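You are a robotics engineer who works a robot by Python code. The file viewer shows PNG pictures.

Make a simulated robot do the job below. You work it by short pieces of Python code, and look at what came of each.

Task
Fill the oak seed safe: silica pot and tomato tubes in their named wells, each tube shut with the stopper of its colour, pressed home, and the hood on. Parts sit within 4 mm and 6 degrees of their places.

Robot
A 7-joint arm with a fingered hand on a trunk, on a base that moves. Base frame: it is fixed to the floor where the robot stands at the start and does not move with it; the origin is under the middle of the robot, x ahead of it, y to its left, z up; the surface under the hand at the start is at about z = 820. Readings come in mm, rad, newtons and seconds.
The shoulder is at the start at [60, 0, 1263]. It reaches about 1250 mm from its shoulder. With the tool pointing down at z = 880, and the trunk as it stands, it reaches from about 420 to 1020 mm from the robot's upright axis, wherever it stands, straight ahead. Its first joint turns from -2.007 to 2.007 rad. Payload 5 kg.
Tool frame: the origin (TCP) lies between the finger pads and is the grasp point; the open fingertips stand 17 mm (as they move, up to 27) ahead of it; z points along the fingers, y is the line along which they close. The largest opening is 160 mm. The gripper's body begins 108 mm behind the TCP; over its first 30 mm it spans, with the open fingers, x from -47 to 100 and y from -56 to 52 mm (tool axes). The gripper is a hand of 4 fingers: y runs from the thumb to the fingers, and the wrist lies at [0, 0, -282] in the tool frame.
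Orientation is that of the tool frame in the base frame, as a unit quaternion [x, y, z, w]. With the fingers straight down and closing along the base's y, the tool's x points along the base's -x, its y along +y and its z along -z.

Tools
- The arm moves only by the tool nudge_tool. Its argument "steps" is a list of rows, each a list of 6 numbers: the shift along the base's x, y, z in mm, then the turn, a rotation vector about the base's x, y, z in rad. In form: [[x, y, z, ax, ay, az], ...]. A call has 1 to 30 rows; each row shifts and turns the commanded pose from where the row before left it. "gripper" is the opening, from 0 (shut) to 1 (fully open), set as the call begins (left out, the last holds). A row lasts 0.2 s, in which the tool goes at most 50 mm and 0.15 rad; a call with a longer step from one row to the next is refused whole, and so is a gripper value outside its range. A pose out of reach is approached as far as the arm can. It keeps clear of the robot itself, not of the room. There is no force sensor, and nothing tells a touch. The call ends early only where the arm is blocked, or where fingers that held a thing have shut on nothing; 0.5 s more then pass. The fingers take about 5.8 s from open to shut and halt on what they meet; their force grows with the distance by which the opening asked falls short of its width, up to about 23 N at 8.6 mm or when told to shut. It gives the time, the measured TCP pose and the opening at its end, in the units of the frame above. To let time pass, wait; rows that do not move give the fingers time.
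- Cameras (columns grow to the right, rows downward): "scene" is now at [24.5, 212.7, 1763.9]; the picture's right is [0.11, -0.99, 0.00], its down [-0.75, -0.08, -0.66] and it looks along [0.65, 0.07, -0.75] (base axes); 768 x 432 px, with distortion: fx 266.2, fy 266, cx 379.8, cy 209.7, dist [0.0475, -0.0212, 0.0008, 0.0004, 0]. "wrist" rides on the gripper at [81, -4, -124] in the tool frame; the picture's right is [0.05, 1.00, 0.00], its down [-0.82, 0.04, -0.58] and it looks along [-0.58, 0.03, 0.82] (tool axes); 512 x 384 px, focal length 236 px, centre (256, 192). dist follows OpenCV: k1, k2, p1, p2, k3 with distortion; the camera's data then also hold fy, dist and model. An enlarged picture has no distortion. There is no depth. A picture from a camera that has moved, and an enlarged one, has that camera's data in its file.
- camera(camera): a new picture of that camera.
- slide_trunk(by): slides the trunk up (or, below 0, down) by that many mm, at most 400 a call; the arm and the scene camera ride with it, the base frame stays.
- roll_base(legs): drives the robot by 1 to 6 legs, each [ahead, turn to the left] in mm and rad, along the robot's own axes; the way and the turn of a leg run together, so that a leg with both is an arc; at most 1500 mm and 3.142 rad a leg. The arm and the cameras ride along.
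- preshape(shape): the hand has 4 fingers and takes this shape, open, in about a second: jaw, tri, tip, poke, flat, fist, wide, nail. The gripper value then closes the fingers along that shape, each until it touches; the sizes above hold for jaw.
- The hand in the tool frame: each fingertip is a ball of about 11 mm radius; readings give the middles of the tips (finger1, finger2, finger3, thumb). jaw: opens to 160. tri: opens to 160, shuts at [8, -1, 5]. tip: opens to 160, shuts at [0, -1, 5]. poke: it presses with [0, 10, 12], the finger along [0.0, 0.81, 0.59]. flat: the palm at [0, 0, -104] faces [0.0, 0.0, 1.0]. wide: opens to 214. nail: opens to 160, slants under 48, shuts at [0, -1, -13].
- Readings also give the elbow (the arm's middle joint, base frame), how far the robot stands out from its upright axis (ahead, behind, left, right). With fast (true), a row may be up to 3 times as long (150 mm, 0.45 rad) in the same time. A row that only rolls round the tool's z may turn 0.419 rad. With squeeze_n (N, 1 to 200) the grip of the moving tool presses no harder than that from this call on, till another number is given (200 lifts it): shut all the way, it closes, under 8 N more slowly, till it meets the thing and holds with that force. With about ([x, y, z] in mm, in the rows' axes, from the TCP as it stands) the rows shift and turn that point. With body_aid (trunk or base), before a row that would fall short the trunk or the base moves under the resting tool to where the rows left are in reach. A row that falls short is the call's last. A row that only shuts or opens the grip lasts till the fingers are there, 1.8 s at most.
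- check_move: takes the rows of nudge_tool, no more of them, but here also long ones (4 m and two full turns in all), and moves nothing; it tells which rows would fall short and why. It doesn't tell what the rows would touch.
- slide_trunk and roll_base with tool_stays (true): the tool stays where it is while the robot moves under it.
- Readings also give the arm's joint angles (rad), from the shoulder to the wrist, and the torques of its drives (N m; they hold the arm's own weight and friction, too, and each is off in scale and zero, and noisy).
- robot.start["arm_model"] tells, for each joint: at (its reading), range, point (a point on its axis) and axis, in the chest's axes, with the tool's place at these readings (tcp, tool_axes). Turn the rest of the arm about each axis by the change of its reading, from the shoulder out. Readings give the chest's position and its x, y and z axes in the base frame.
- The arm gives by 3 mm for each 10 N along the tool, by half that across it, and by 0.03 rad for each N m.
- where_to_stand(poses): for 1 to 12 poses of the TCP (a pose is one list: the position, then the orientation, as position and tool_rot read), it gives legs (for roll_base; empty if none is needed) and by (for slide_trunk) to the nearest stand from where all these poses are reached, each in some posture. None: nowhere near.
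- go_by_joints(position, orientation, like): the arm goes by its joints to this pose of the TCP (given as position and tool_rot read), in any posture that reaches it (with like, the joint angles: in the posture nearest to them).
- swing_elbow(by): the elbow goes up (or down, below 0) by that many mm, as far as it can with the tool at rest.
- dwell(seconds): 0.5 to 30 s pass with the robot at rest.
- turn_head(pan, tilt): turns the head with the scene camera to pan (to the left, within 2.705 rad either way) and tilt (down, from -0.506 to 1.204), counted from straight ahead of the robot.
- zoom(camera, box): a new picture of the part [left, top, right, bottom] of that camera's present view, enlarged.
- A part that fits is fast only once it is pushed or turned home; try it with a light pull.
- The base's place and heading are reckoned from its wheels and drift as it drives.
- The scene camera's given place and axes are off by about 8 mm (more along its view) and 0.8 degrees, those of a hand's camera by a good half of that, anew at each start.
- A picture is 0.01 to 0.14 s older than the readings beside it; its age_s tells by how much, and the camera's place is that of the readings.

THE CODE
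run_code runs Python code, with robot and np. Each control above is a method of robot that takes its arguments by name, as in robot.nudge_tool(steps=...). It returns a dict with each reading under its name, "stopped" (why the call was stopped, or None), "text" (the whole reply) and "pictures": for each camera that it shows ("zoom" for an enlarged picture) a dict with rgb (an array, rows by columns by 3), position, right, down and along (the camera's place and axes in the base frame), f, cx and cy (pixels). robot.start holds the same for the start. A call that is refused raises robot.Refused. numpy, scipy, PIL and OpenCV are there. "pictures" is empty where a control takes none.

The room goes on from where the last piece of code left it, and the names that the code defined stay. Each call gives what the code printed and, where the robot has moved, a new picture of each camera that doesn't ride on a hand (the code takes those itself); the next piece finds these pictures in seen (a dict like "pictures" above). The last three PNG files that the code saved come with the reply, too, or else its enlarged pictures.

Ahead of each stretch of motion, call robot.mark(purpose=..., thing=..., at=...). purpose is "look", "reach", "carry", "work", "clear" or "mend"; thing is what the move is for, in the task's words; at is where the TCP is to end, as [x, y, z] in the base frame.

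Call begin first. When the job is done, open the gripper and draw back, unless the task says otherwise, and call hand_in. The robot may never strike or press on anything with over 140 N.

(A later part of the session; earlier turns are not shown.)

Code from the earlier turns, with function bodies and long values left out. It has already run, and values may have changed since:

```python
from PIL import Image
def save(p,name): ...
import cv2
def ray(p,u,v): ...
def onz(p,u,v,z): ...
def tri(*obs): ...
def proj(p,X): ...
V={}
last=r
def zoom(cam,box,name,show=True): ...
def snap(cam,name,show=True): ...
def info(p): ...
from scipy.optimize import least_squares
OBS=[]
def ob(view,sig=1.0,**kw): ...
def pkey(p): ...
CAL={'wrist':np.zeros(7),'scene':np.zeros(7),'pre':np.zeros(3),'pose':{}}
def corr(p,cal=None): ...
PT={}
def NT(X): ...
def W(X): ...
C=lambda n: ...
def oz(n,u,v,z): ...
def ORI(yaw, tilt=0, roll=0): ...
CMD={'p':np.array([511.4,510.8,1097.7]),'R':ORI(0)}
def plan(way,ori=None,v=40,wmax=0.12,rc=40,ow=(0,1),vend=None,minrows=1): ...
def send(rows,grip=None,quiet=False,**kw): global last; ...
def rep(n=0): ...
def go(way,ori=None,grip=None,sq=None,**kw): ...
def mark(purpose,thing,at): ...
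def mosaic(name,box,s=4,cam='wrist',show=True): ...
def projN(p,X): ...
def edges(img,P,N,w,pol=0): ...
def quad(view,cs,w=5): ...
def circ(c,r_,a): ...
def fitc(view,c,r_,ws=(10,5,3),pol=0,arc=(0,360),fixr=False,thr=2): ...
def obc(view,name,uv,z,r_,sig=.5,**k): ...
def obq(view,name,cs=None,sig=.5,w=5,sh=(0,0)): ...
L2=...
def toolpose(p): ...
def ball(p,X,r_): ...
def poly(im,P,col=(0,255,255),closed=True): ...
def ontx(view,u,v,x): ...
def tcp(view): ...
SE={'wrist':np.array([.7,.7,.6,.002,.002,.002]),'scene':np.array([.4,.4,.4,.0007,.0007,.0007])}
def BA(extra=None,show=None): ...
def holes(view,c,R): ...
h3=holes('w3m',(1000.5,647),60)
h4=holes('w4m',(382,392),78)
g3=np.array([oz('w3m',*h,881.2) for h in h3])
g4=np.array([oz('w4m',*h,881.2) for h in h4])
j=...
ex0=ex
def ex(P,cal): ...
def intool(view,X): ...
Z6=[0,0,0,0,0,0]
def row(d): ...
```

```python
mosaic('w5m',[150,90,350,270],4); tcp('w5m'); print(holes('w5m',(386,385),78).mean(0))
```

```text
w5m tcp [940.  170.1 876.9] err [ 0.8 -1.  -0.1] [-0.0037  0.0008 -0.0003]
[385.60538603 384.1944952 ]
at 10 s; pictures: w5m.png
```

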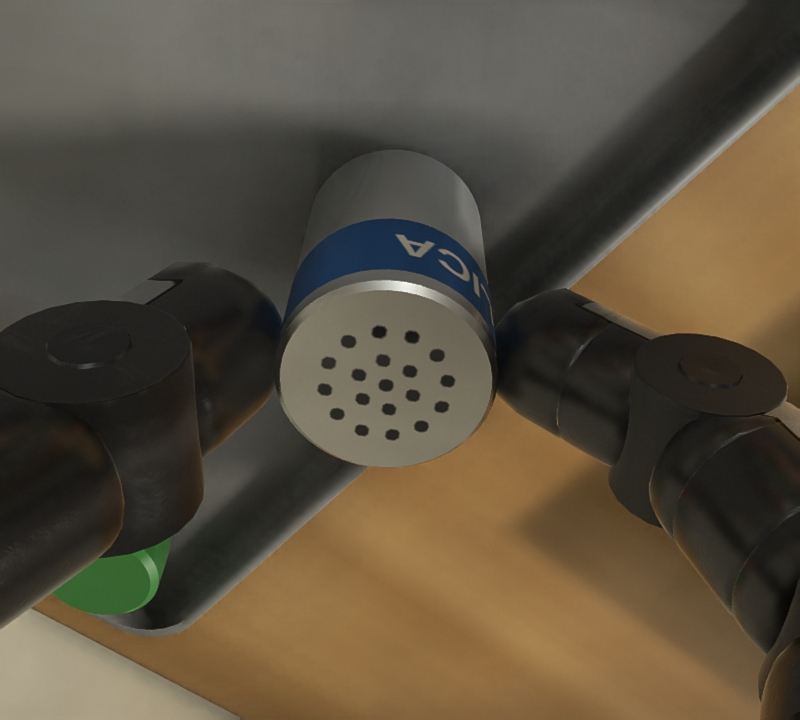

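```python
mark('carry','silica pot',[902,409,884])
go([[939.2,171.1,948],[902,409.3,948],[902,409.3,919]],v=40,rc=[40,22])
mosaic('w6m',[90,0,450,270],4); tcp('w6m')
zoom('scene',[290,175,418,247],'s6');
```

```text
t 12.7 rows 11 nt [903.4 410.1 918.6] err [ 1.4  0.8 -0.4] [-0.004  0.001 -0.004] grip 30.9 [0.2, 23.8, 6.6] [0.1, -28.0, 3.7] tq [-0.1, -49.63, 4.51, -13.58, 0.08, 0.26, 0.2]
w6m tcp [902.5 409.1 918.5] err [ 0.5 -0.2 -0.5] [-0.0034  0.003   0.0001]
at 13 s; pictures: scene, w6m.png, s6.png
```

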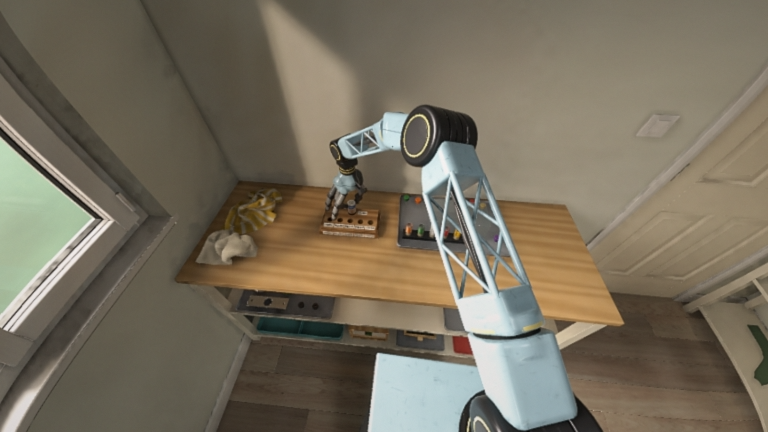

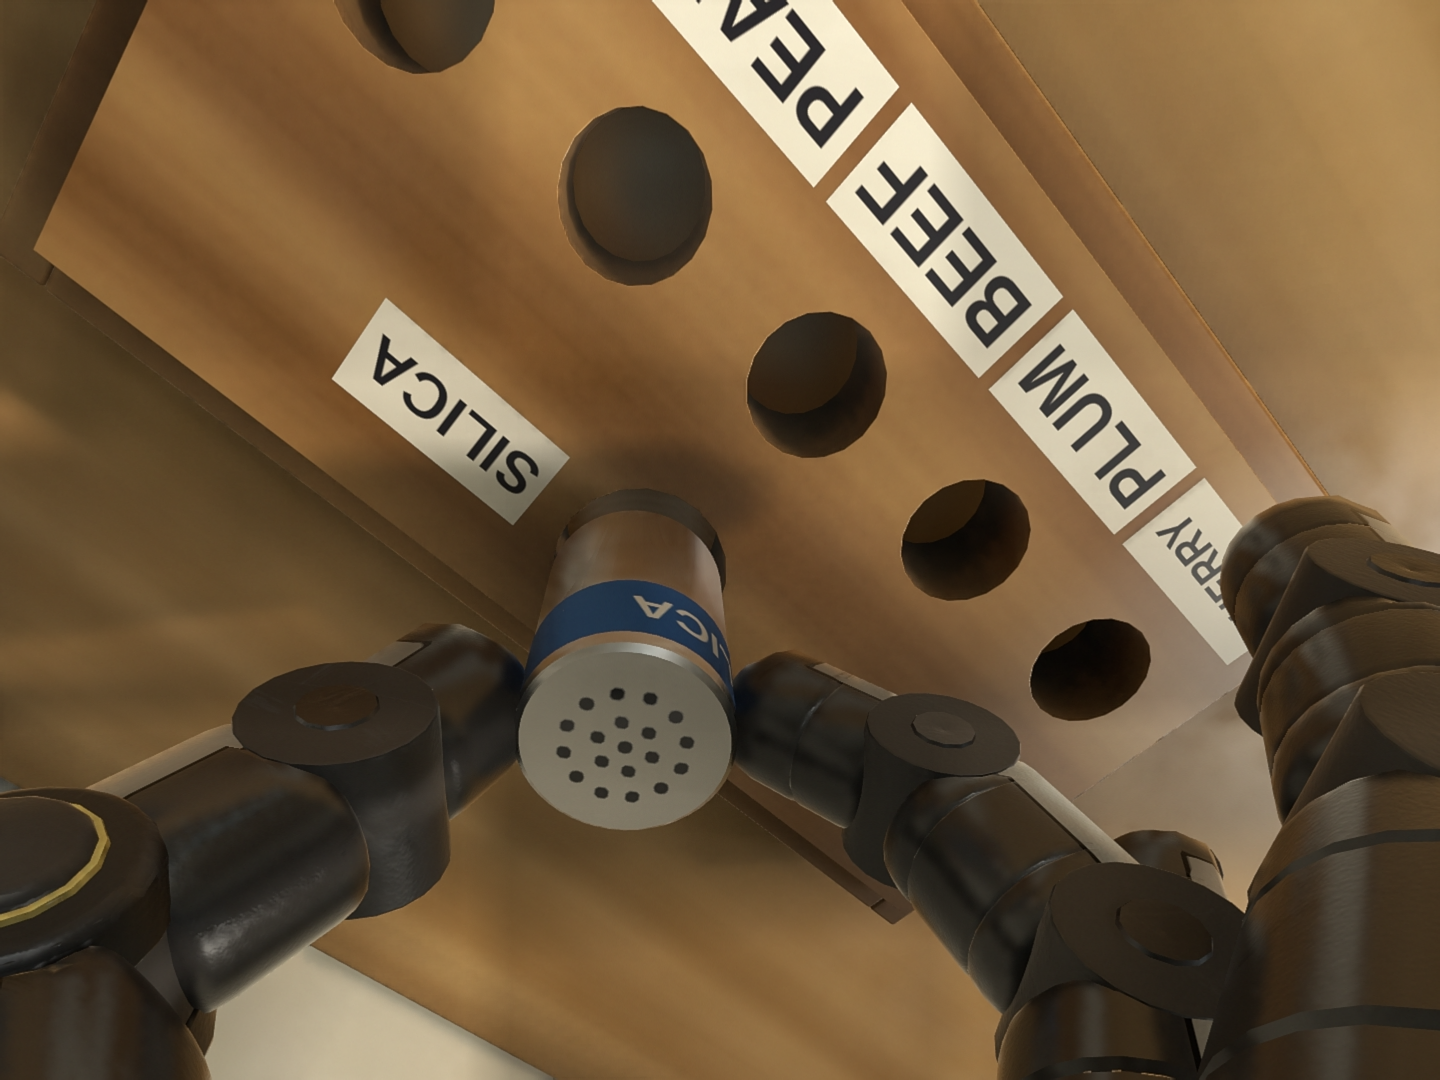

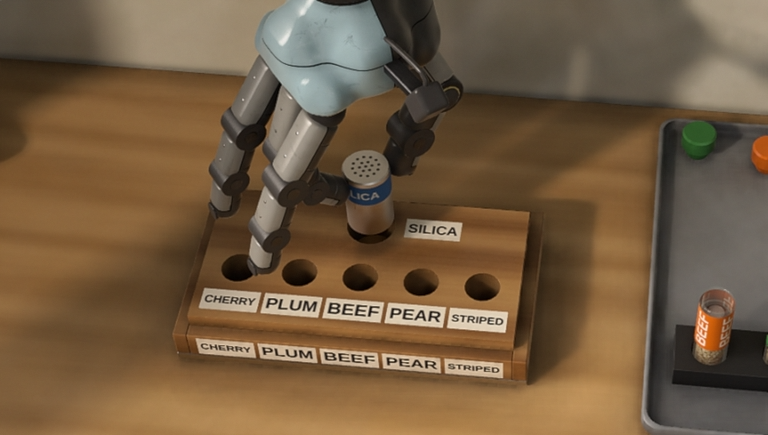

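```python
zb=PT['wB'][2]
for k,uv in dict(wPe=(636,200),wB=(817,388),wPl=(966,542),wC=(1090,671)).items(): obc('w6m',k,uv,zb,12.6,pol=1,sig=.7)
obq('w6m','LB',[(911,103),(1062,297),(980,377),(827,201)],sig=.7);obq('w6m','LPl',[(1073,310),(1195,467),(1116,534),(990,389)],sig=.7)
ob('w6m',2,blkBR=(34,249))
for k in ('wSt','wPe','wB','wPl'): obc('s6',k,proj(C('s6'),PT[k]),zb,12.6,pol=1,ws=(4,3))
for k in L2: obq('s6',k,w=3)
BA(ex,show=['sil','wS','wB','wC','wSt','tB','sG','rkFLb','hBL','hBLb','blkBR'])
zb=PT['wB'][2]
print('tcp',NT(toolpose(V['w6m'])[0]).round(1))
print('well',fitc('w6m',NT(PT['wS']),17.6,pol=1,arc=(140,280),ws=(5,3),fixr=True,thr=.7))
for z in(826,830,834): print('well floor',fitc('w6m',np.r_[NT(PT['wPl'])[:2],z],12.6,pol=-1,arc=(10,150),ws=(8,4),fixr=True,thr=.5)[0],NT(PT['wPl']).round(1))
for z in(822,824,826): print('pot foot on tray',fitc('w4m',np.r_[NT(PT['sil'])[:2],z],16.5,arc=(150,290),ws=(8,4)))
print('pot top',fitc('w4m',NT(PT['sil'])-[0,0,1.5],17,arc=(-60,140),ws=(8,4)))
for z in(865,866): print('pot foot',fitc('w6m',np.r_[NT(PT['wS'])[:2],z],16.6,arc=(150,290),ws=(8,4),pol=-1,fixr=True))
print('top',oz('w6m',624.7,747.2,922.3))
for z in (865,867): print(fitc('s6',np.r_[NT(PT['wS'])[:2],z],16.6,arc=(130,260),ws=(3,2),pol=-1,fixr=True))
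```

```text
w6m wPe [853.82 362.87 861.54] 12.62 [634.8 199.6] 1.0
w6m wB [852.89 406.62 861.54] 12.61 [816.  387.4] 1.0
w6m wPl [851.97 450.39 861.54] 12.62 [964.8 541.9] 1.0
w6m wC [851.05 494.22 861.54] 12.63 [1089.4  671.2] 1.0
s6 wSt [854.87 318.57 861.54] 12.55 [482.  286.5] 1.0
s6 wPe [854.12 362.59 861.54] 12.51 [420.9 281.6] 1.0
s6 wB [853.33 406.7  861.54] 12.53 [359.9 276.8] 0.99
s6 wPl [852.52 450.79 861.54] 12.53 [299.1 272. ] 1.0
wrist [ 4.0023  0.0893  0.8968  0.0005  0.0037 -0.0089 -0.0002] [0.6793 1.2943 2.2003 0.0021 0.0018 0.0025 0.0024] tool [-0.39  4.03  0.68]
scene [-2.3446 -5.2147  5.227  -0.0004  0.0041 -0.0109  0.0012]
blkBR nt [929.7 292.9 860.8] [1.1 1.  2.2]
hBL nt [991.6  64.8 897.8] [3.6 1.4 4.3]
hBLb nt [991.   65.  821.1] [2.6 1.4 3.9]
rkFLb nt [812.5 177.5 824.9] [1.3 1.1 2.3]
sG nt [1040.8  170.9  845.1] [1.7 1.2 2.5]
sil nt [939.9 169.1 880.2] [1.2 1.1 2.3]
tB nt [832.2 153.3 898.1] [1.2 1.  2.2]
wB nt [853.  406.6 860.8] [1.  0.8 2.2]
wC nt [851.1 494.8 860.8] [1.1 0.8 2.2]
wS nt [902.1 407.6 860.8] [1.1 0.9 2.2]
wSt nt [854.9 318.3 860.8] [1.1 0.9 2.2]
rms 0.37 []
tcp [902.7 409.  919.3]
well (array([901.95794754, 407.54942805, 860.79548118]), 17.6, array([639.62082627, 572.52751723]), 0.9555555555555556)
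well floor [852.31055051 452.19650233 826.        ] [852.1 450.7 860.8]
well floor [852.07988996 450.18055018 830.        ] [852.1 450.7 860.8]
well floor [851.82205144 448.17769941 834.        ] [852.1 450.7 860.8]
pot foot on tray (array([941.06898547, 169.94008803, 822.        ]), np.float64(17.551653944011008), array([391.47417677, 239.17000014]), 1.0)
pot foot on tray (array([940.34808894, 169.3621249 , 824.        ]), np.float64(17.35270513923238), array([391.47536854, 239.15952387]), 1.0)
pot foot on tray (array([939.63169372, 168.78893127, 826.        ]), np.float64(17.15723840315539), array([391.47912869, 239.17898059]), 1.0)
pot top (array([940.52451177, 169.05692321, 878.65762434]), np.float64(16.759801268285145), array([379.39112411, 388.16300895]), 0.9555555555555556)
pot foot (array([903.85263624, 408.11491036, 865.        ]), 16.6, array([634.87740974, 589.04110034]), 0.8539325842696629)
pot foot (array([903.57727926, 407.89250697, 866.        ]), 16.6, array([634.84569971, 589.48990865]), 0.8651685393258427)
top [904.1 408.4 922.3]
(array([905.85553494, 408.3485633 , 865.        ]), 16.6, array([370.33963745, 217.37234695]), 1.0)
(array([904.45838538, 407.89436413, 867.        ]), 16.6, array([370.41978488, 217.08420551]), 1.0)
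at 13 s; pictures: none, as the robot has not moved
```

```python
send([row([-1.5,-.35,-2]),row([0,0,-4]),row([0,0,-4]),row([0,0,-4])])
mosaic('w7m',[150,60,350,240],4); tcp('w7m'); print(holes('w7m',(386,507),78).mean(0))
```

```text
t 14.1 rows 4 nt [901.6 409.2 906. ] err [1.1 0.3 1. ] [-0.004  0.001 -0.004] grip 30.9 [0.2, 23.8, 6.6] [0.1, -28.0, 3.7] tq [0.21, -50.88, 5.36, -13.14, 0.11, 0.13, 0.16]
w7m tcp [900.8 409.3 905.6] err [0.3 0.4 0.6] [-0.0015  0.0011 -0.0013]
[384.56493083 506.27502992]
at 14 s; pictures: scene, w7m.png
```

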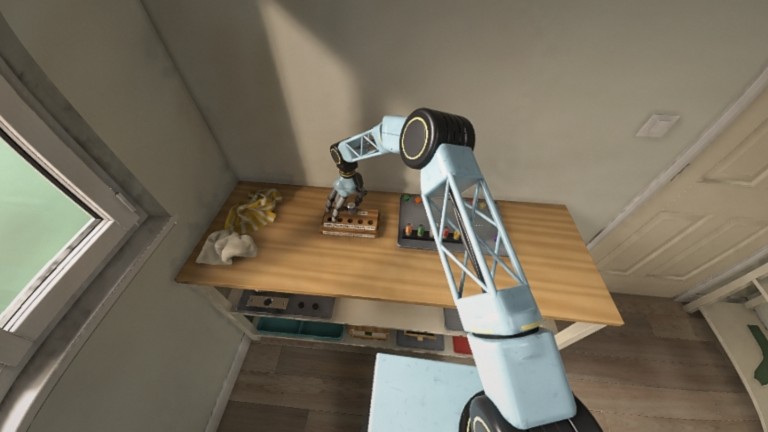

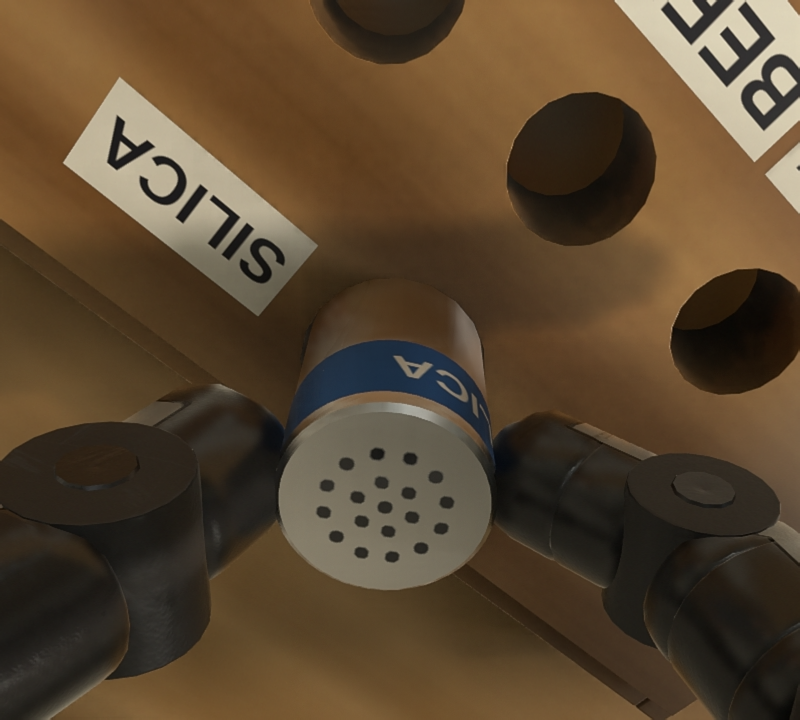

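```python
def cur(): return NT(CMD['p'])
def atz(z): c=cur(); return [c[0],c[1],z]
go([atz(881)],v=9)
mosaic('w8m',[150,60,350,240],4); tcp('w8m'); print(holes('w8m',(386,507),78).mean(0))
zoom('scene',[290,175,418,247],'s8');
```

```text
t 15.2 rows 4 nt [902.4 410.3 879.5] err [ 1.9  1.4 -1.5] [-0.004  0.001 -0.004] grip 30.9 [0.2, 23.8, 6.6] [0.1, -28.0, 3.7] tq [0.93, -51.68, 4.22, -12.82, 0.22, 0.18, 0.12]
w8m tcp [901.6 409.2 881.6] err [1.1 0.3 0.6] [-0.0003  0.0026 -0.0016]
[384.55465766 506.27296818]
at 15 s; pictures: scene, w8m.png, s8.png
```

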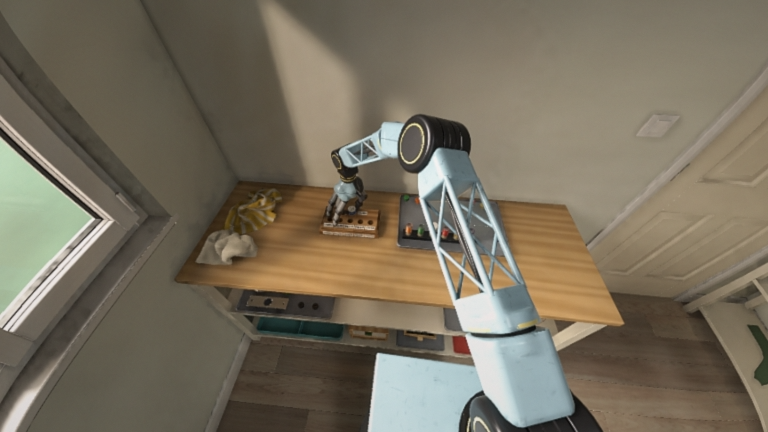

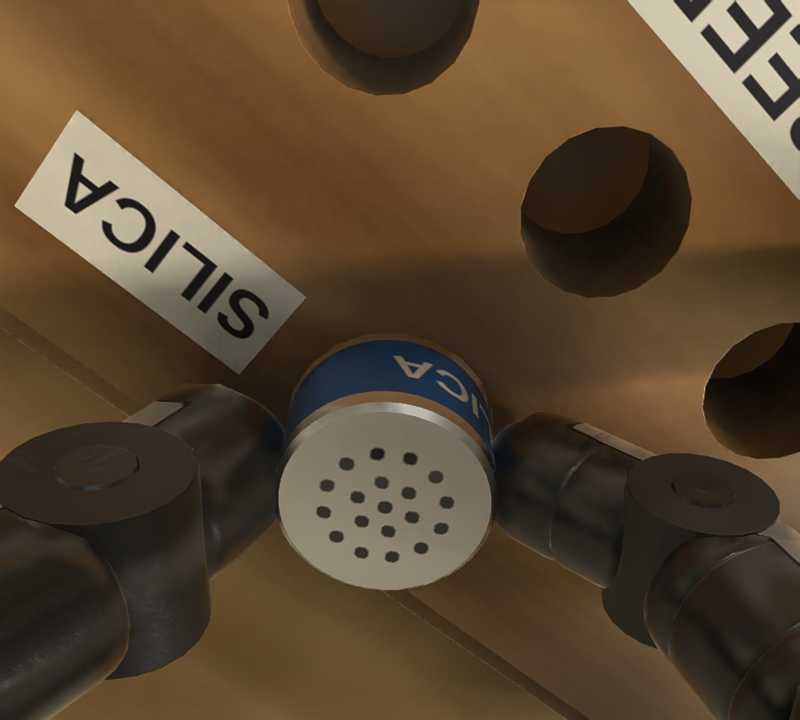

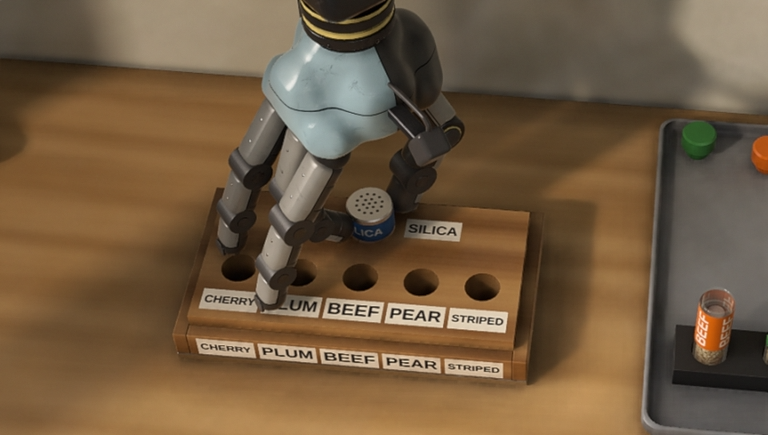

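```python
def tcpfor(pinch,ori): return np.array(pinch,float)-NT(ori.apply([0,-1.5,5]))
mark('clear','silica pot',atz(940))
send([Z6],grip=42)
tg=tcpfor([832.2,153.3,920],ORI(45))
mark('reach','BEEF tomato tube',tg-[0,0,31])
go([atz(948),[tg[0],tg[1],948],tg],ORI(45),v=42,rc=[35,15])
mosaic('w9m',[0,0,512,300],4); tcp('w9m')
zoom('scene',[300,175,428,247],'s9');
```

```text
t 16.7 rows 1 nt [902.3 410.2 880. ] err [ 1.8  1.3 -1. ] [-0.004  0.001 -0.004] grip 42.9 [0.1, 31.1, 5.8] [0.1, -34.1, 3.7] tq [0.0, -50.09, 5.14, -13.17, 0.21, 0.16, 0.1]
t 19.5 rows 11 nt [832.  154.1 924.6] err [ 0.9 -0.3 -0.4] [-0.001 -0.003 -0.001] grip 42.6 [0.4, 32.2, 6.5] [0.1, -34.1, 3.7] tq [-0.5, -41.24, 4.71, -10.61, 0.13, 0.14, 0.14]
w9m tcp [832.5 153.  926.6] err [ 1.4 -1.3  1.6] [-0.0019 -0.0039  0.0018]
at 19 s; pictures: scene, s9.png
```

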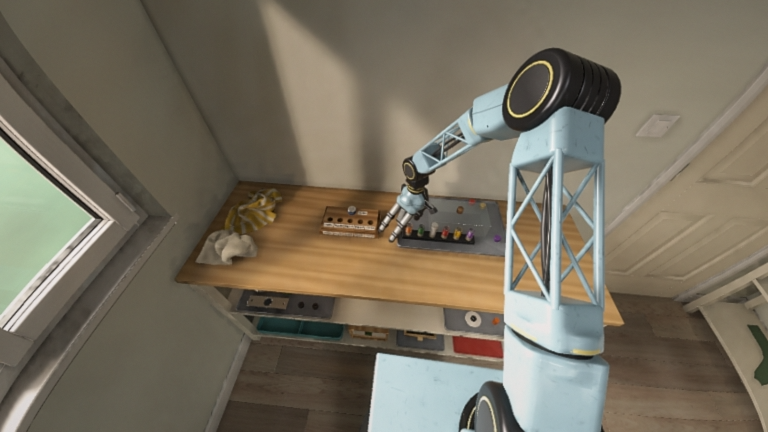

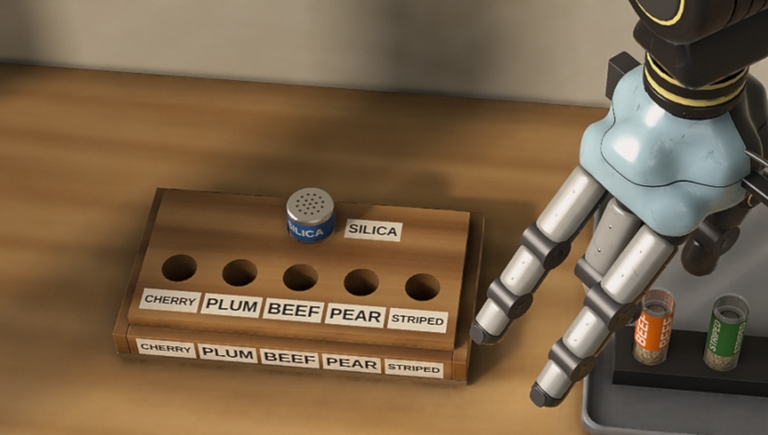

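View /workdir/runs/start0/w9m.png

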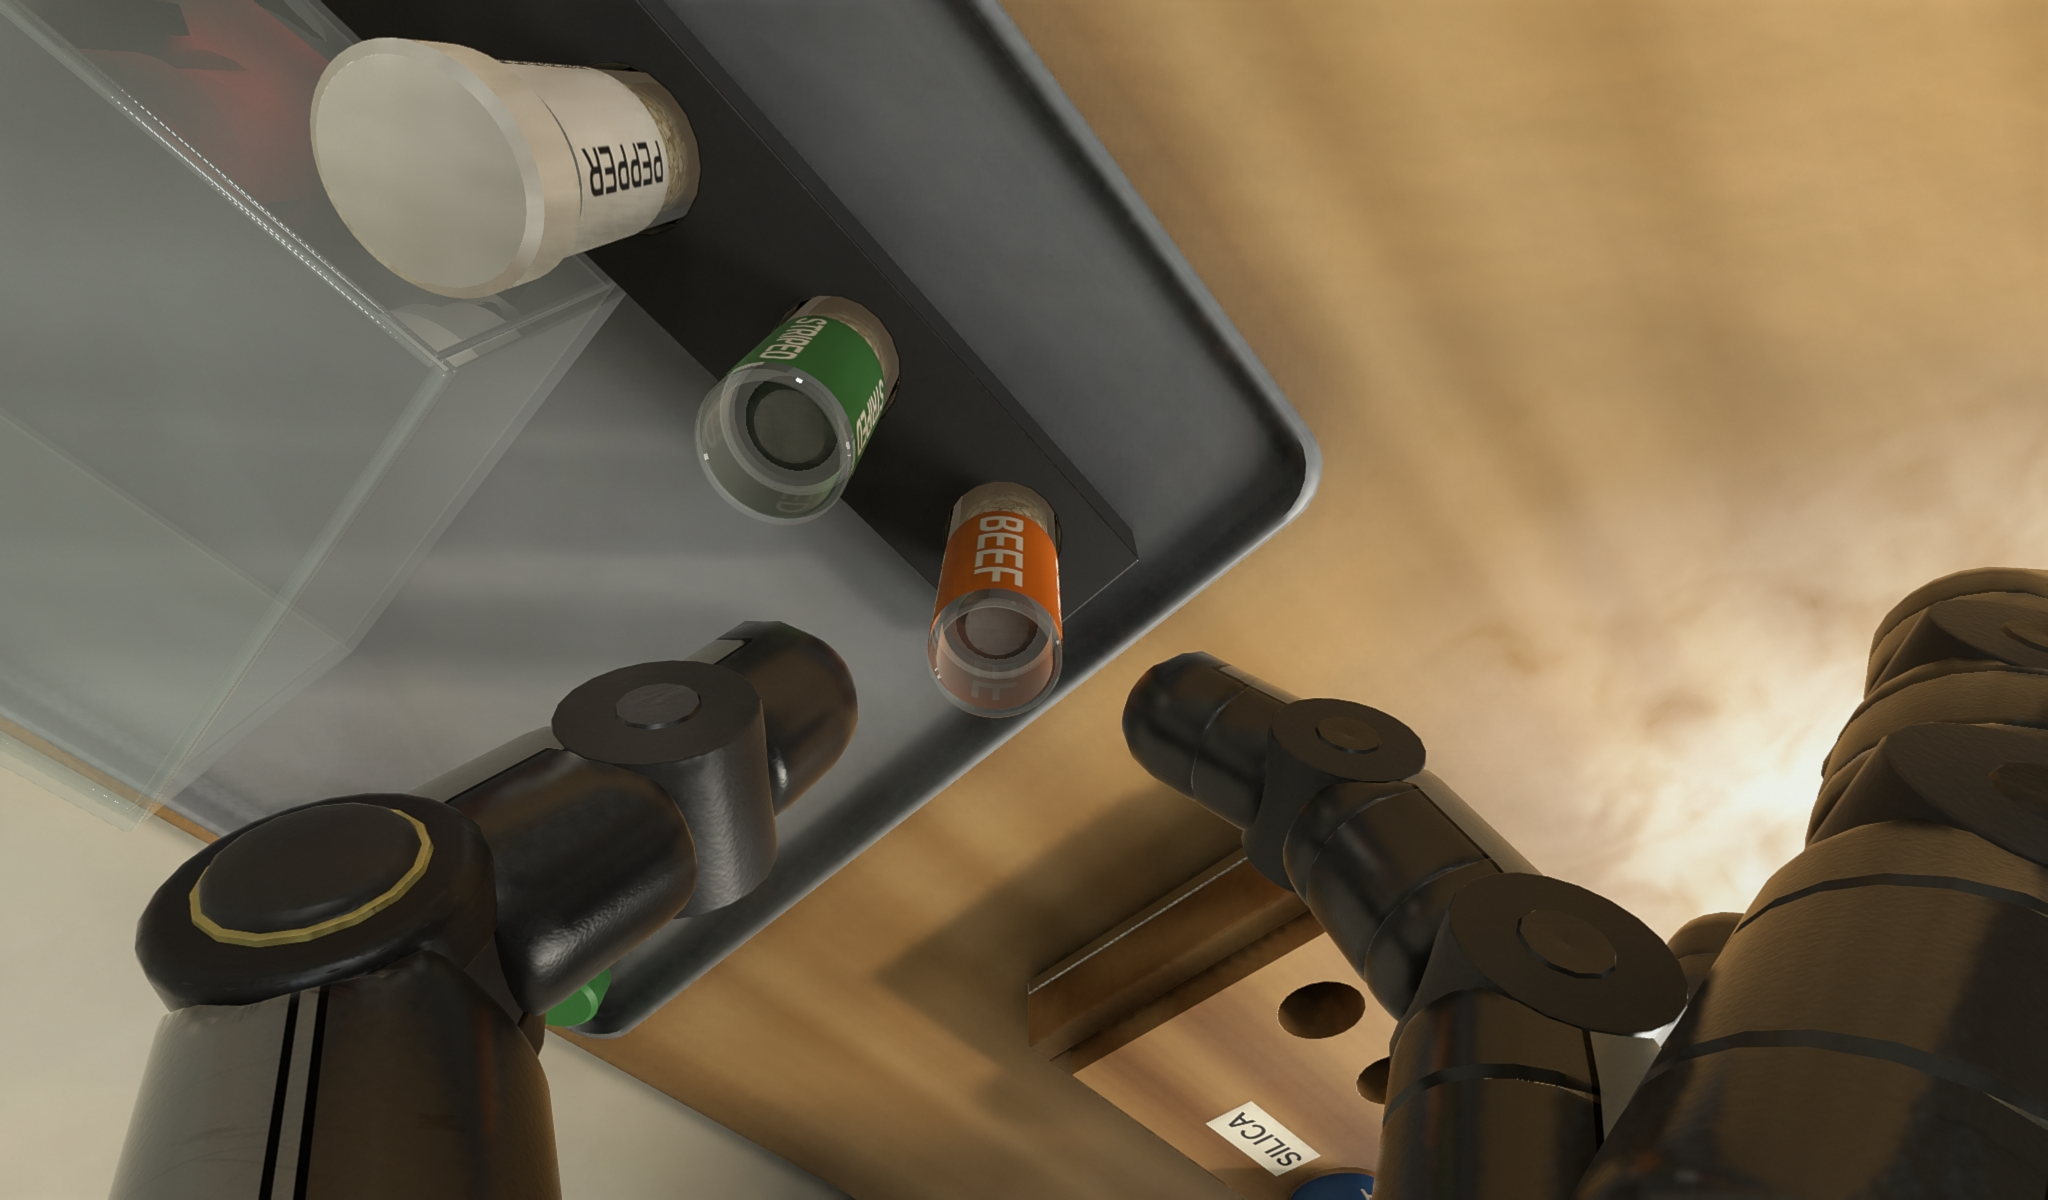

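```python
obq('w6m','LS',[(386,298),(569,458),(513,524),(332,379)],sig=.7)
for i in range(4): PT['LS%d'%i]=onz(C('w6m'),*[o[2] for o in OBS if o[0]=='w6m' and o[1]=='LS%d'%i][0],zb+.3)
for v_ in('w1safe','s9'): obq(v_,'LS',w=3)
for v_ in('w9m','w8m'): print(obq(v_,'LS',w=9,sig=.7).round(1).tolist())
for k in L2: obq('s9',k,w=3)
obc('w9m','wSt',(1321,1010),zb,12.6,pol=1,sig=1); obc('w8m','wB',(605,215),zb,12.6,pol=1,sig=.7)
ob('w9m',1.5,blkBR=(1073,1075),rkFL=(1138,560),rkFLb=(1132,529)); ob('w9m',3,hBL=(133,831),hBLb=(354,648),hFL=(455,369))
ob('w2m',2,hFL=(167,443)); ob('s2tray',1,hFL=(251,220)); ob('Z2',1.5,hFL=(316,205))
obc('w9m','tB',(994,656),898.1,12,sig=1,ws=(5,3)); obc('w9m','tSt',(775,446),898.1,12,sig=1,ws=(5,3))
obc('w2m','tB',(465,369),898.1,12,sig=1,ws=(4,2)); obc('w2m','tSt',(277,361),898.1,12,sig=1,ws=(4,2))
obc('w9m','pep',(422,172),909,12.7,sig=2,ws=(6,4))
BA(ex,show=['wS','wB','wC','wSt','tB','tSt','tC','tPe','pep','sG','rkFLb','rkFL','hBL','hBLb','hFL','blkBR'])
print(NT(toolpose(V['w9m'])[0]).round(1),cur(),NT(toolpose(V['w8m'])[0]).round(1))
print(intool('w9m',PT['tB']))
print('foot',fitc('w9m',np.r_[NT(PT['tB'])[:2],PT['rkFL'][2]],12,arc=(160,290),ws=(6,3),pol=-1,fixr=True))
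print('sil top',[oz('s9',310,202.5,z) for z in (882,884,886)])
```

```text
[[1250.6, 1100.4], [1320.8, 1155.4], [1275.8, 1176.1], [1205.0, 1123.2]]
[[76.1, 109.0], [306.0, 296.9], [238.7, 374.2], [13.4, 205.6]]
w9m wSt [856.68 320.5  860.79] 12.76 [1320.9 1010.6] 1.0
w8m wB [853.05 407.37 860.79] 12.82 [604.9 215.9] 1.0
w9m tB [834.19 154.22 898.1 ] 11.76 [997.2 656.8] 0.81
w9m tSt [834.55 103.   898.1 ] 12.2 [777.6 443.5] 1.0
w2m tB [831.46 154.25 898.1 ] 12.12 [466.9 367.4] 1.0
w2m tSt [832.25 104.39 898.1 ] 12.15 [280.5 359.6] 0.94
w9m pep [838.47  50.67 909.  ] 12.88 [419.5 175.8] 0.95
wrist [ 4.1785  0.2434  1.3608  0.0012  0.0034 -0.0105 -0.0028] [0.6512 1.2684 2.0973 0.0018 0.0016 0.0021 0.0023] tool [-0.77  4.22  0.97]
scene [-1.3581 -5.8682  3.5816 -0.0005  0.0031 -0.0127  0.0015]
blkBR nt [929.9 293.1 861. ] [1.  0.9 2.2]
hBL nt [989.5  66.2 901.2] [2.2 1.2 2.9]
hBLb nt [990.7  65.6 822.8] [2.3 1.2 3.4]
hFL nt [859.2  64.5 902. ] [1.3 1.1 2.4]
pep nt [836.3  52.  910.9] [1.5 1.2 2.7]
rkFL nt [812.7 177.3 842.8] [1.1 1.  2.2]
rkFLb nt [812.7 177.2 825.3] [1.1 1.  2.2]
sG nt [1040.9  171.1  845.9] [1.5 1.1 2.4]
tB nt [832.7 153.5 898.3] [1.  1.  2.2]
tC nt [835.3   2.9 898.3] [1.4 1.2 2.2]
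tPe nt [836.  -47.2 898.3] [1.5 1.3 2.2]
tSt nt [833.4 103.2 898.2] [1.1 1.  2.2]
wB nt [853.  406.7 861. ] [0.9 0.8 2.2]
wC nt [850.9 495.  861. ] [0.9 0.8 2.2]
wS nt [902.1 407.8 861. ] [0.9 0.8 2.2]
wSt nt [855.1 318.4 861. ] [0.9 0.8 2.2]
rms 0.39 []
[831.9 153.  925.2] [831.13933983 154.36066017 925.        ] [901.6 408.8 881.3]
[-0.88 -0.11 26.87]
foot (array([831.97772813, 152.48963849, 842.78585308]), 12, array([1003.92056307,  533.81452934]), 1.0)
sil top [array([906.1, 407.8, 882. ]), array([904.4, 407.4, 884. ]), array([902.7, 406.9, 886. ])]
at 19 s; pictures: none, as the robot has not moved
```

```python
mark('reach','BEEF tomato tube',[830.7,155.6,894])
go([[830.7,155.6,894]],v=14)
mosaic('w10a',[150,90,350,270],4)
send([Z6],grip=0,squeeze_n=10)
mosaic('w10m',[150,90,350,270],4); tcp('w10m')
```

```text
t 20.7 rows 4 nt [831.7 154.8 893.5] err [ 1.  -0.8 -0.5] [-0.002 -0.001 -0.001] grip 42.6 [0.4, 32.2, 6.5] [0.1, -34.1, 3.7] tq [0.11, -42.69, 4.37, -9.79, 0.24, 0.17, 0.1]
t 22.6 rows 1 nt [831.7 155.1 893.5] err [ 1.  -0.5 -0.5] [-0.002 -0.001 -0.001] grip 19.0 [-0.4, 18.9, 5.9] [-0.3, -22.8, 4.8] tq [0.95, -42.69, 4.85, -9.88, 0.17, 0.29, 0.27]
w10m tcp [830.7 155.8 893.6] err [-0.   0.2 -0.4] [-0.0009 -0.0028  0.0009]
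at 23 s; pictures: scene, w10a.png, w10m.png
```

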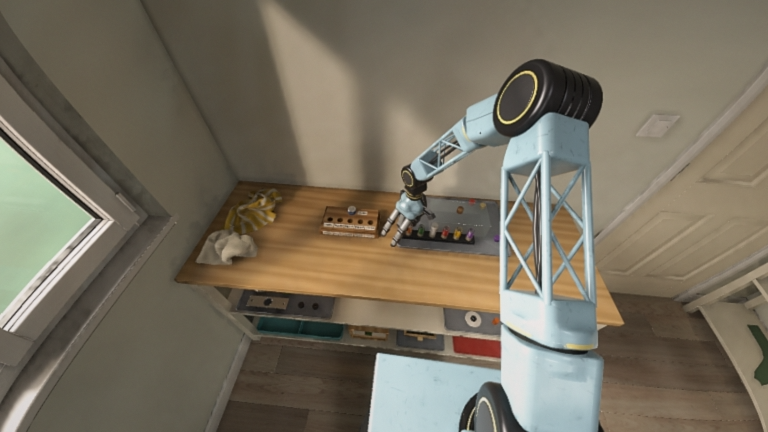

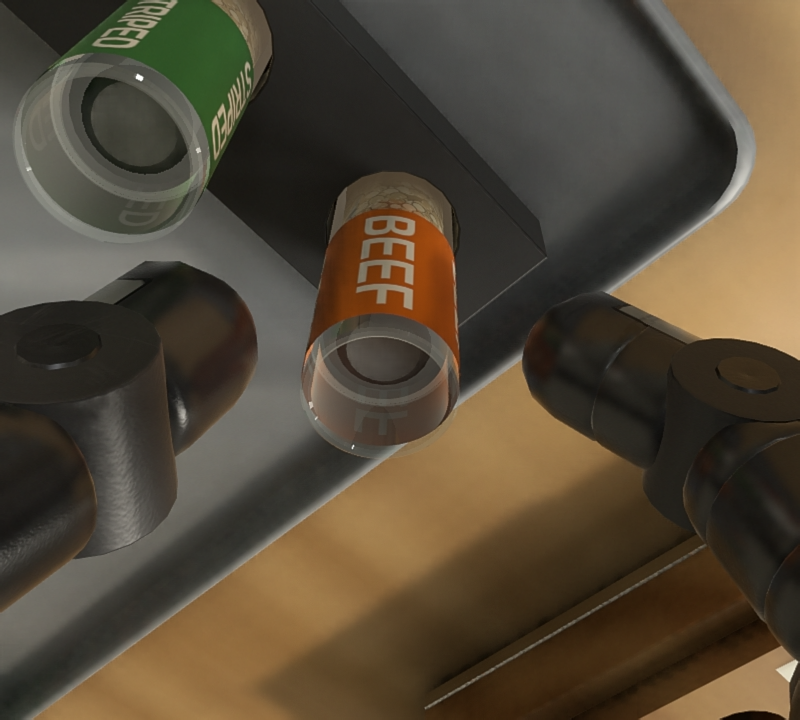

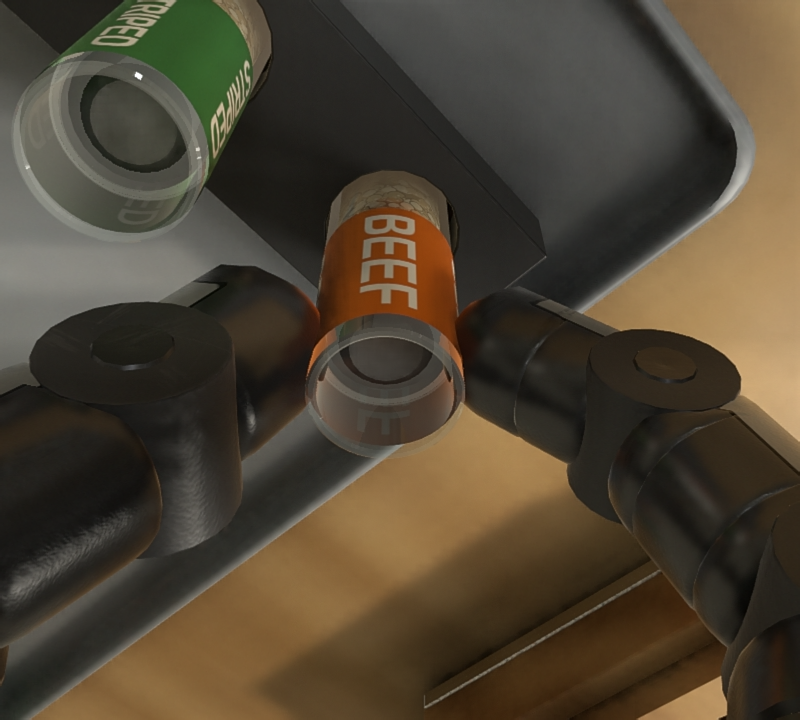

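```python
tg=tcpfor([852.5,406.9,930],ORI(45))
mark('carry','BEEF tomato tube',[tg[0],tg[1],896])
go([atz(965),[tg[0],tg[1],965],tg],v=40,rc=[35,20])
mosaic('w11m',[90,0,450,300],4); tcp('w11m')
zoom('scene',[290,175,418,247],'s11');
```

```text
t 25.3 rows 11 nt [851.3 408.1 933.7] err [-0.1  0.2 -1.3] [-0.001  0.002 -0.001] grip 19.0 [-0.4, 18.9, 5.9] [0.0, -22.0, 4.1] tq [1.08, -47.88, 4.83, -12.57, 0.03, 0.17, 0.17]
w11m tcp [851.8 407.6 934.4] err [ 0.3 -0.3 -0.6] [-0.0029  0.003   0.0014]
at 25 s; pictures: scene, w11m.png, s11.png
```

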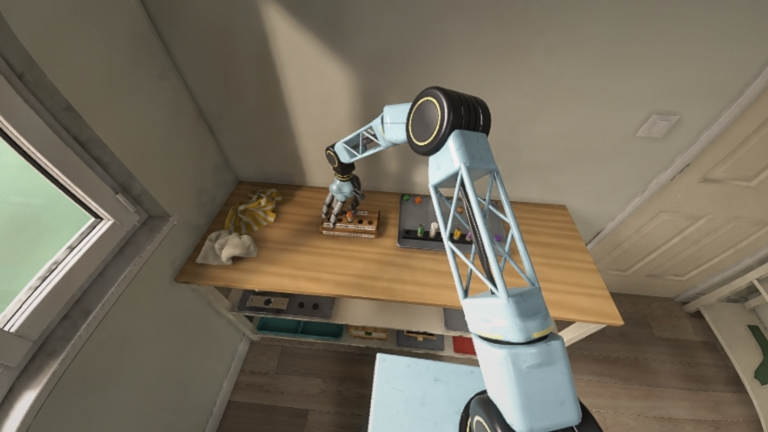

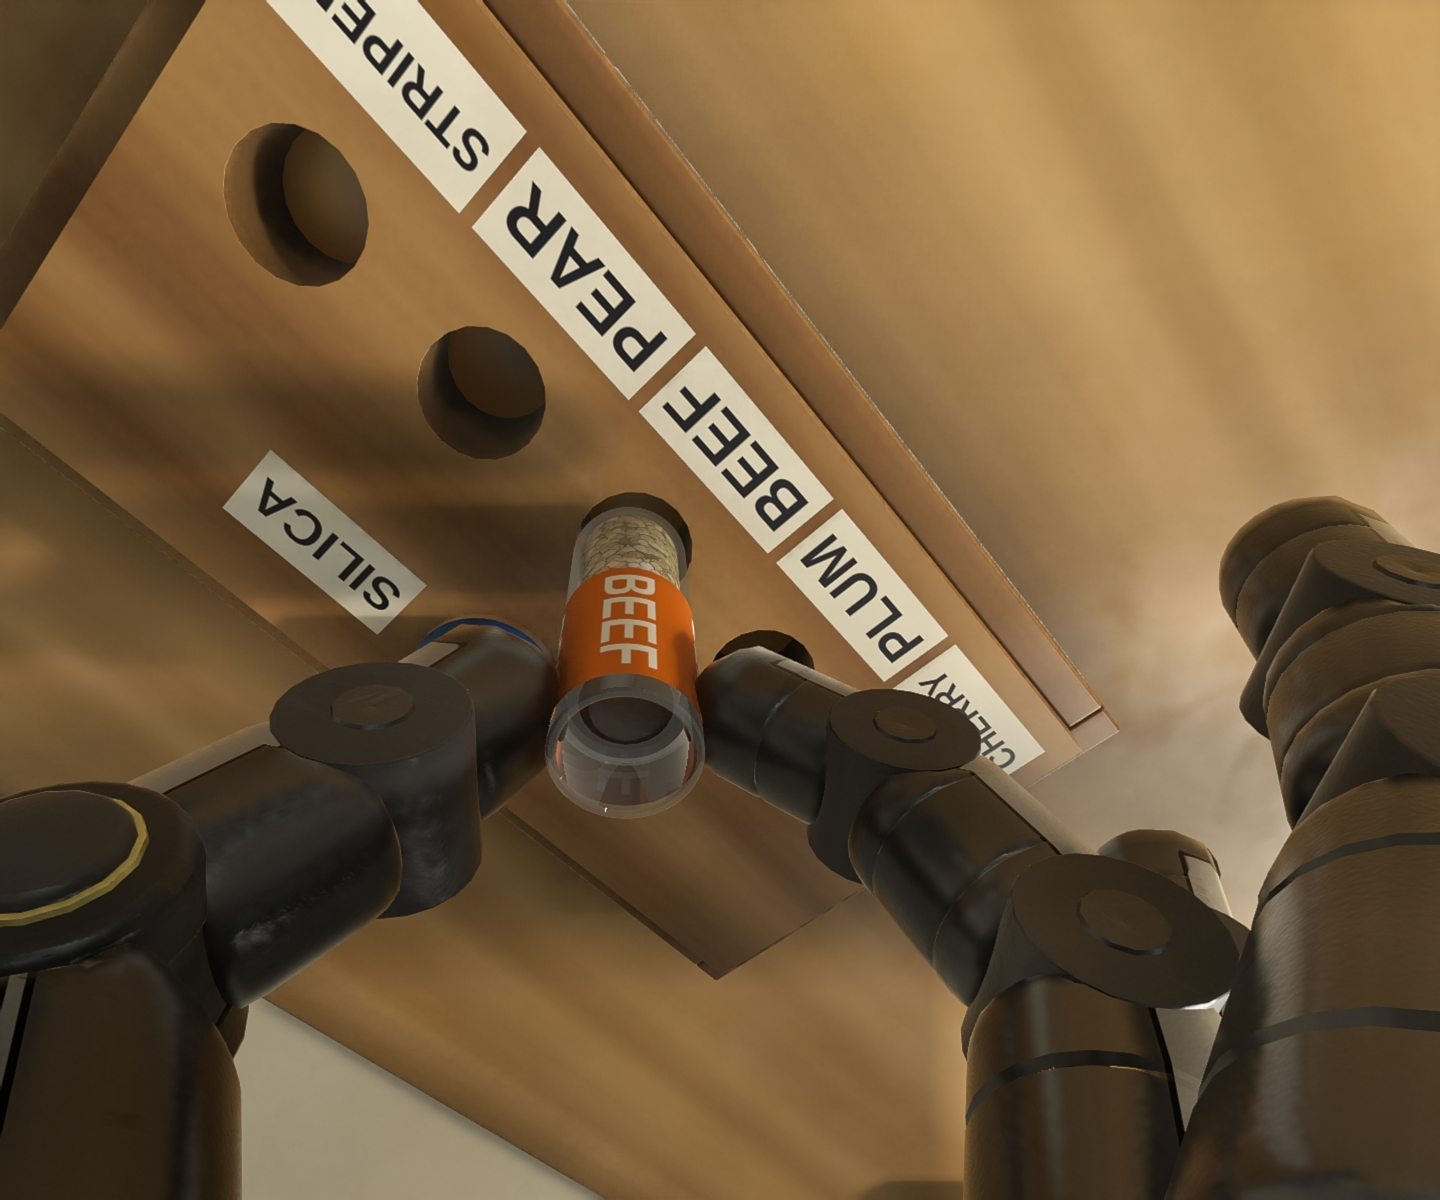

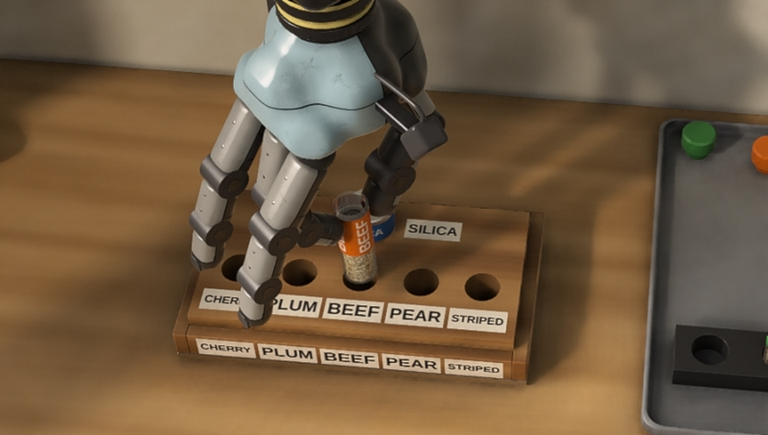

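```python
def register(view,verbose=True,wells=()):
    p0=V[view]; k=pkey(p0); img=p0['rgb']; H,Wd=img.shape[:2]; CAL['pose'].setdefault(k,np.zeros(6)); se=SE[p0['cam']]
    X=[];Xo=[];Xt=[]
    for L in('LSt','LPe','LB','LPl','LC','LS'):
        cs=np.array([PT[L+str(i)] for i in range(4)]); c0=cs.mean(0)
        for i in range(4):
            A_,B_=cs[i],cs[(i+1)%4]; d=(B_-A_)/np.linalg.norm(B_-A_); n=(A_+B_)/2-c0; n/=np.linalg.norm(n)
            for u in np.linspace(.1,.9,9): x=A_+u*(B_-A_); X.append(x);Xo.append(x+.1*n);Xt.append(x+.1*d)
    X,Xo,Xt=map(np.array,(X,Xo,Xt))
    for w_ in((11,5,3) if p0['cam']=='wrist' else (3,2)):
        p=corr(p0); P=projN(p,X); T=projN(p,Xt)-P; N=np.c_[T[:,1],-T[:,0]];N/=np.linalg.norm(N,axis=1)[:,None]; N*=np.sign(((projN(p,Xo)-P)*N).sum(1))[:,None]
        E,m=edges(img,P,N,w_,-1); ok=(m>12)&(P[:,0]>12)&(P[:,0]<Wd-12)&(P[:,1]>12)&(P[:,1]<H-12)
        def res(x):
            CAL['pose'][k]=x*se; return np.r_[((projN(corr(p0),X[ok])-E[ok])*N[ok]).sum(1)/1.0,x]
        s=least_squares(res,CAL['pose'][k]/se,loss='soft_l1',f_scale=1.0); res(s.x)
    o=NT(toolpose(p0)[0])
    if verbose: print(view,'reg',ok.sum(),'med',np.median(np.abs(s.fun[:-6])).round(2),('tcp',o.round(2),'off',(o-cur()).round(2)) if p0['cam']=='wrist' else '')
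    return o
register('w11m');register('s11')
wl=NT(PT['wB']);print(wl)
for z in(864,866,868,870):
    print(z,fitc('w11m',[wl[0]+1,wl[1],z],12,arc=(160,290),ws=(7,4),pol=-1,fixr=True)[::3],fitc('s11',[wl[0]+1,wl[1],z],12,arc=(120,270),ws=(3,2),pol=-1,fixr=True)[::3])
print('top',fitc('w11m',[wl[0],wl[1],938.8],12,ws=(7,4)))
im=V['w11m']['rgb'][470:840,520:740]; a_=cv2.resize(im,None,fx=2.5,fy=2.5,interpolation=cv2.INTER_CUBIC); b_=cv2.resize(V['s11']['rgb'][185:300,320:400],(640,925),interpolation=cv2.INTER_CUBIC)
Image.fromarray(np.hstack([a_,b_])).save('o.png')
```

```text
w11m reg 191 med 0.03 ('tcp', array([851.51, 408.28, 935.56]), 'off', array([0.07, 0.32, 0.56]))
s11 reg 195 med 0.01 
[852.953038   406.73344216 861.02831748]
864 (array([854.51432009, 407.09747416, 864.        ]), 1.0) (array([856.68307008, 407.19906266, 864.        ]), 0.9888888888888889)
866 (array([854.00286033, 406.63620989, 866.        ]), 0.9888888888888889) (array([855.41860103, 406.70796757, 866.        ]), 0.9777777777777777)
868 (array([853.50219524, 406.16420596, 868.        ]), 0.9888888888888889) (array([855.21706414, 405.49084687, 868.        ]), 0.6444444444444445)
870 (array([852.99324203, 405.70010615, 870.        ]), 1.0) (array([853.87081624, 405.4418807 , 870.        ]), 0.6888888888888889)
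top (array([852.15022572, 407.09919868, 938.8       ]), np.float64(12.084003698506885), array([624.92999825, 742.15425376]), 0.9222222222222223)
at 25 s; pictures: o.png
```

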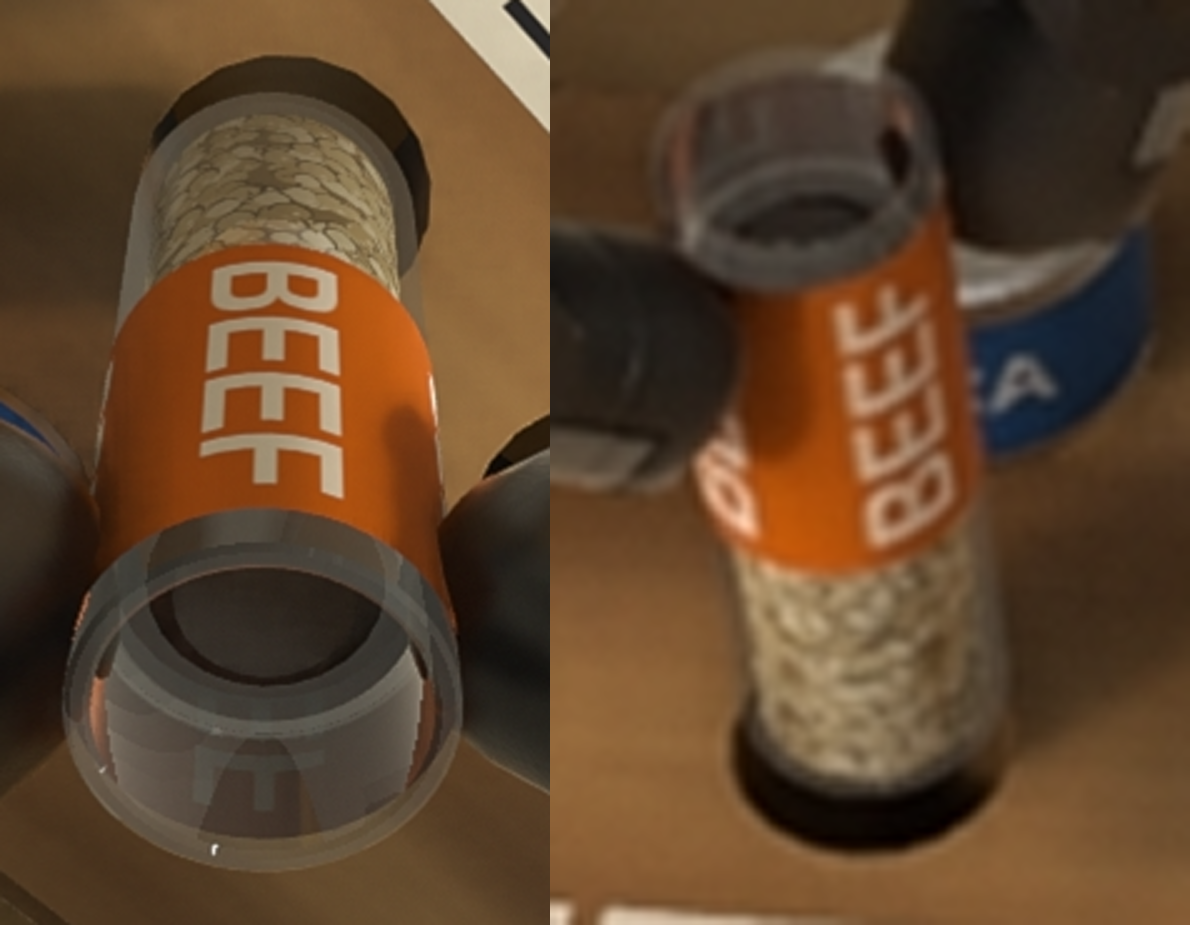

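```python
def patch():
    p=robot.zoom(camera='wrist',box=[183.,120.,311.,216.])['pictures']['zoom']; return p['rgb']
def shift(a_,b_,box=(225,95,295,215)):
    l,t,r_,b=box; m=cv2.matchTemplate(b_,a_[t:b,l:r_],cv2.TM_CCOEFF_NORMED); _,mx,_,loc=cv2.minMaxLoc(m); return loc[0]-l,loc[1]-t,round(mx,2)
def insert(dxy,z1,z2,box=(225,95,295,215)):
    a_=patch(); dz=z1-cur()[2]
    send([row([dxy[0],dxy[1],-2.5])]+[row([0,0,(dz+2.5)/3])]*3)
    b_=patch(); s=shift(a_,b_,box); print('shift',s)
    if max(abs(s[0]),abs(s[1]))>4 or last['position'][2]-z1>2.2: Image.fromarray(np.hstack([a_,b_])).save('o.png'); return False
    go([atz(z2)],v=11); c_=patch(); print('shift',shift(a_,c_,box)); Image.fromarray(np.hstack([a_,b_,c_])).save('o.png'); return True
insert([0,0.9],920,894.5)
mosaic('w12m',[90,0,450,300],4,show=False);register('w12m');zoom('scene',[290,175,418,247],'s12');
```

```text
t 26.4 rows 4 nt [852.6 407.1 920.2] err [ 1.1 -1.8  0.2] [-0.001  0.002 -0.001] grip 19.0 [-0.4, 18.9, 5.9] [0.0, -22.0, 4.1] tq [-0.31, -47.01, 4.75, -13.27, 0.11, 0.1, 0.17]
shift (0, 0, 0.99)
t 27.5 rows 4 nt [852.3 409.2 897.2] err [0.9 0.4 2.7] [ 0.     0.    -0.001] grip 19.3 [-0.4, 18.9, 5.9] [0.0, -22.0, 4.1] tq [0.05, -43.56, 4.36, -10.9, 0.2, -0.1, 0.2]
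shift (1, 2, 0.9)
w12m reg 158 med 0.03 ('tcp', array([852.44, 408.27, 897.56]), 'off', array([ 1.  , -0.59,  3.06]))
at 27 s; pictures: scene, o.png, s12.png
```

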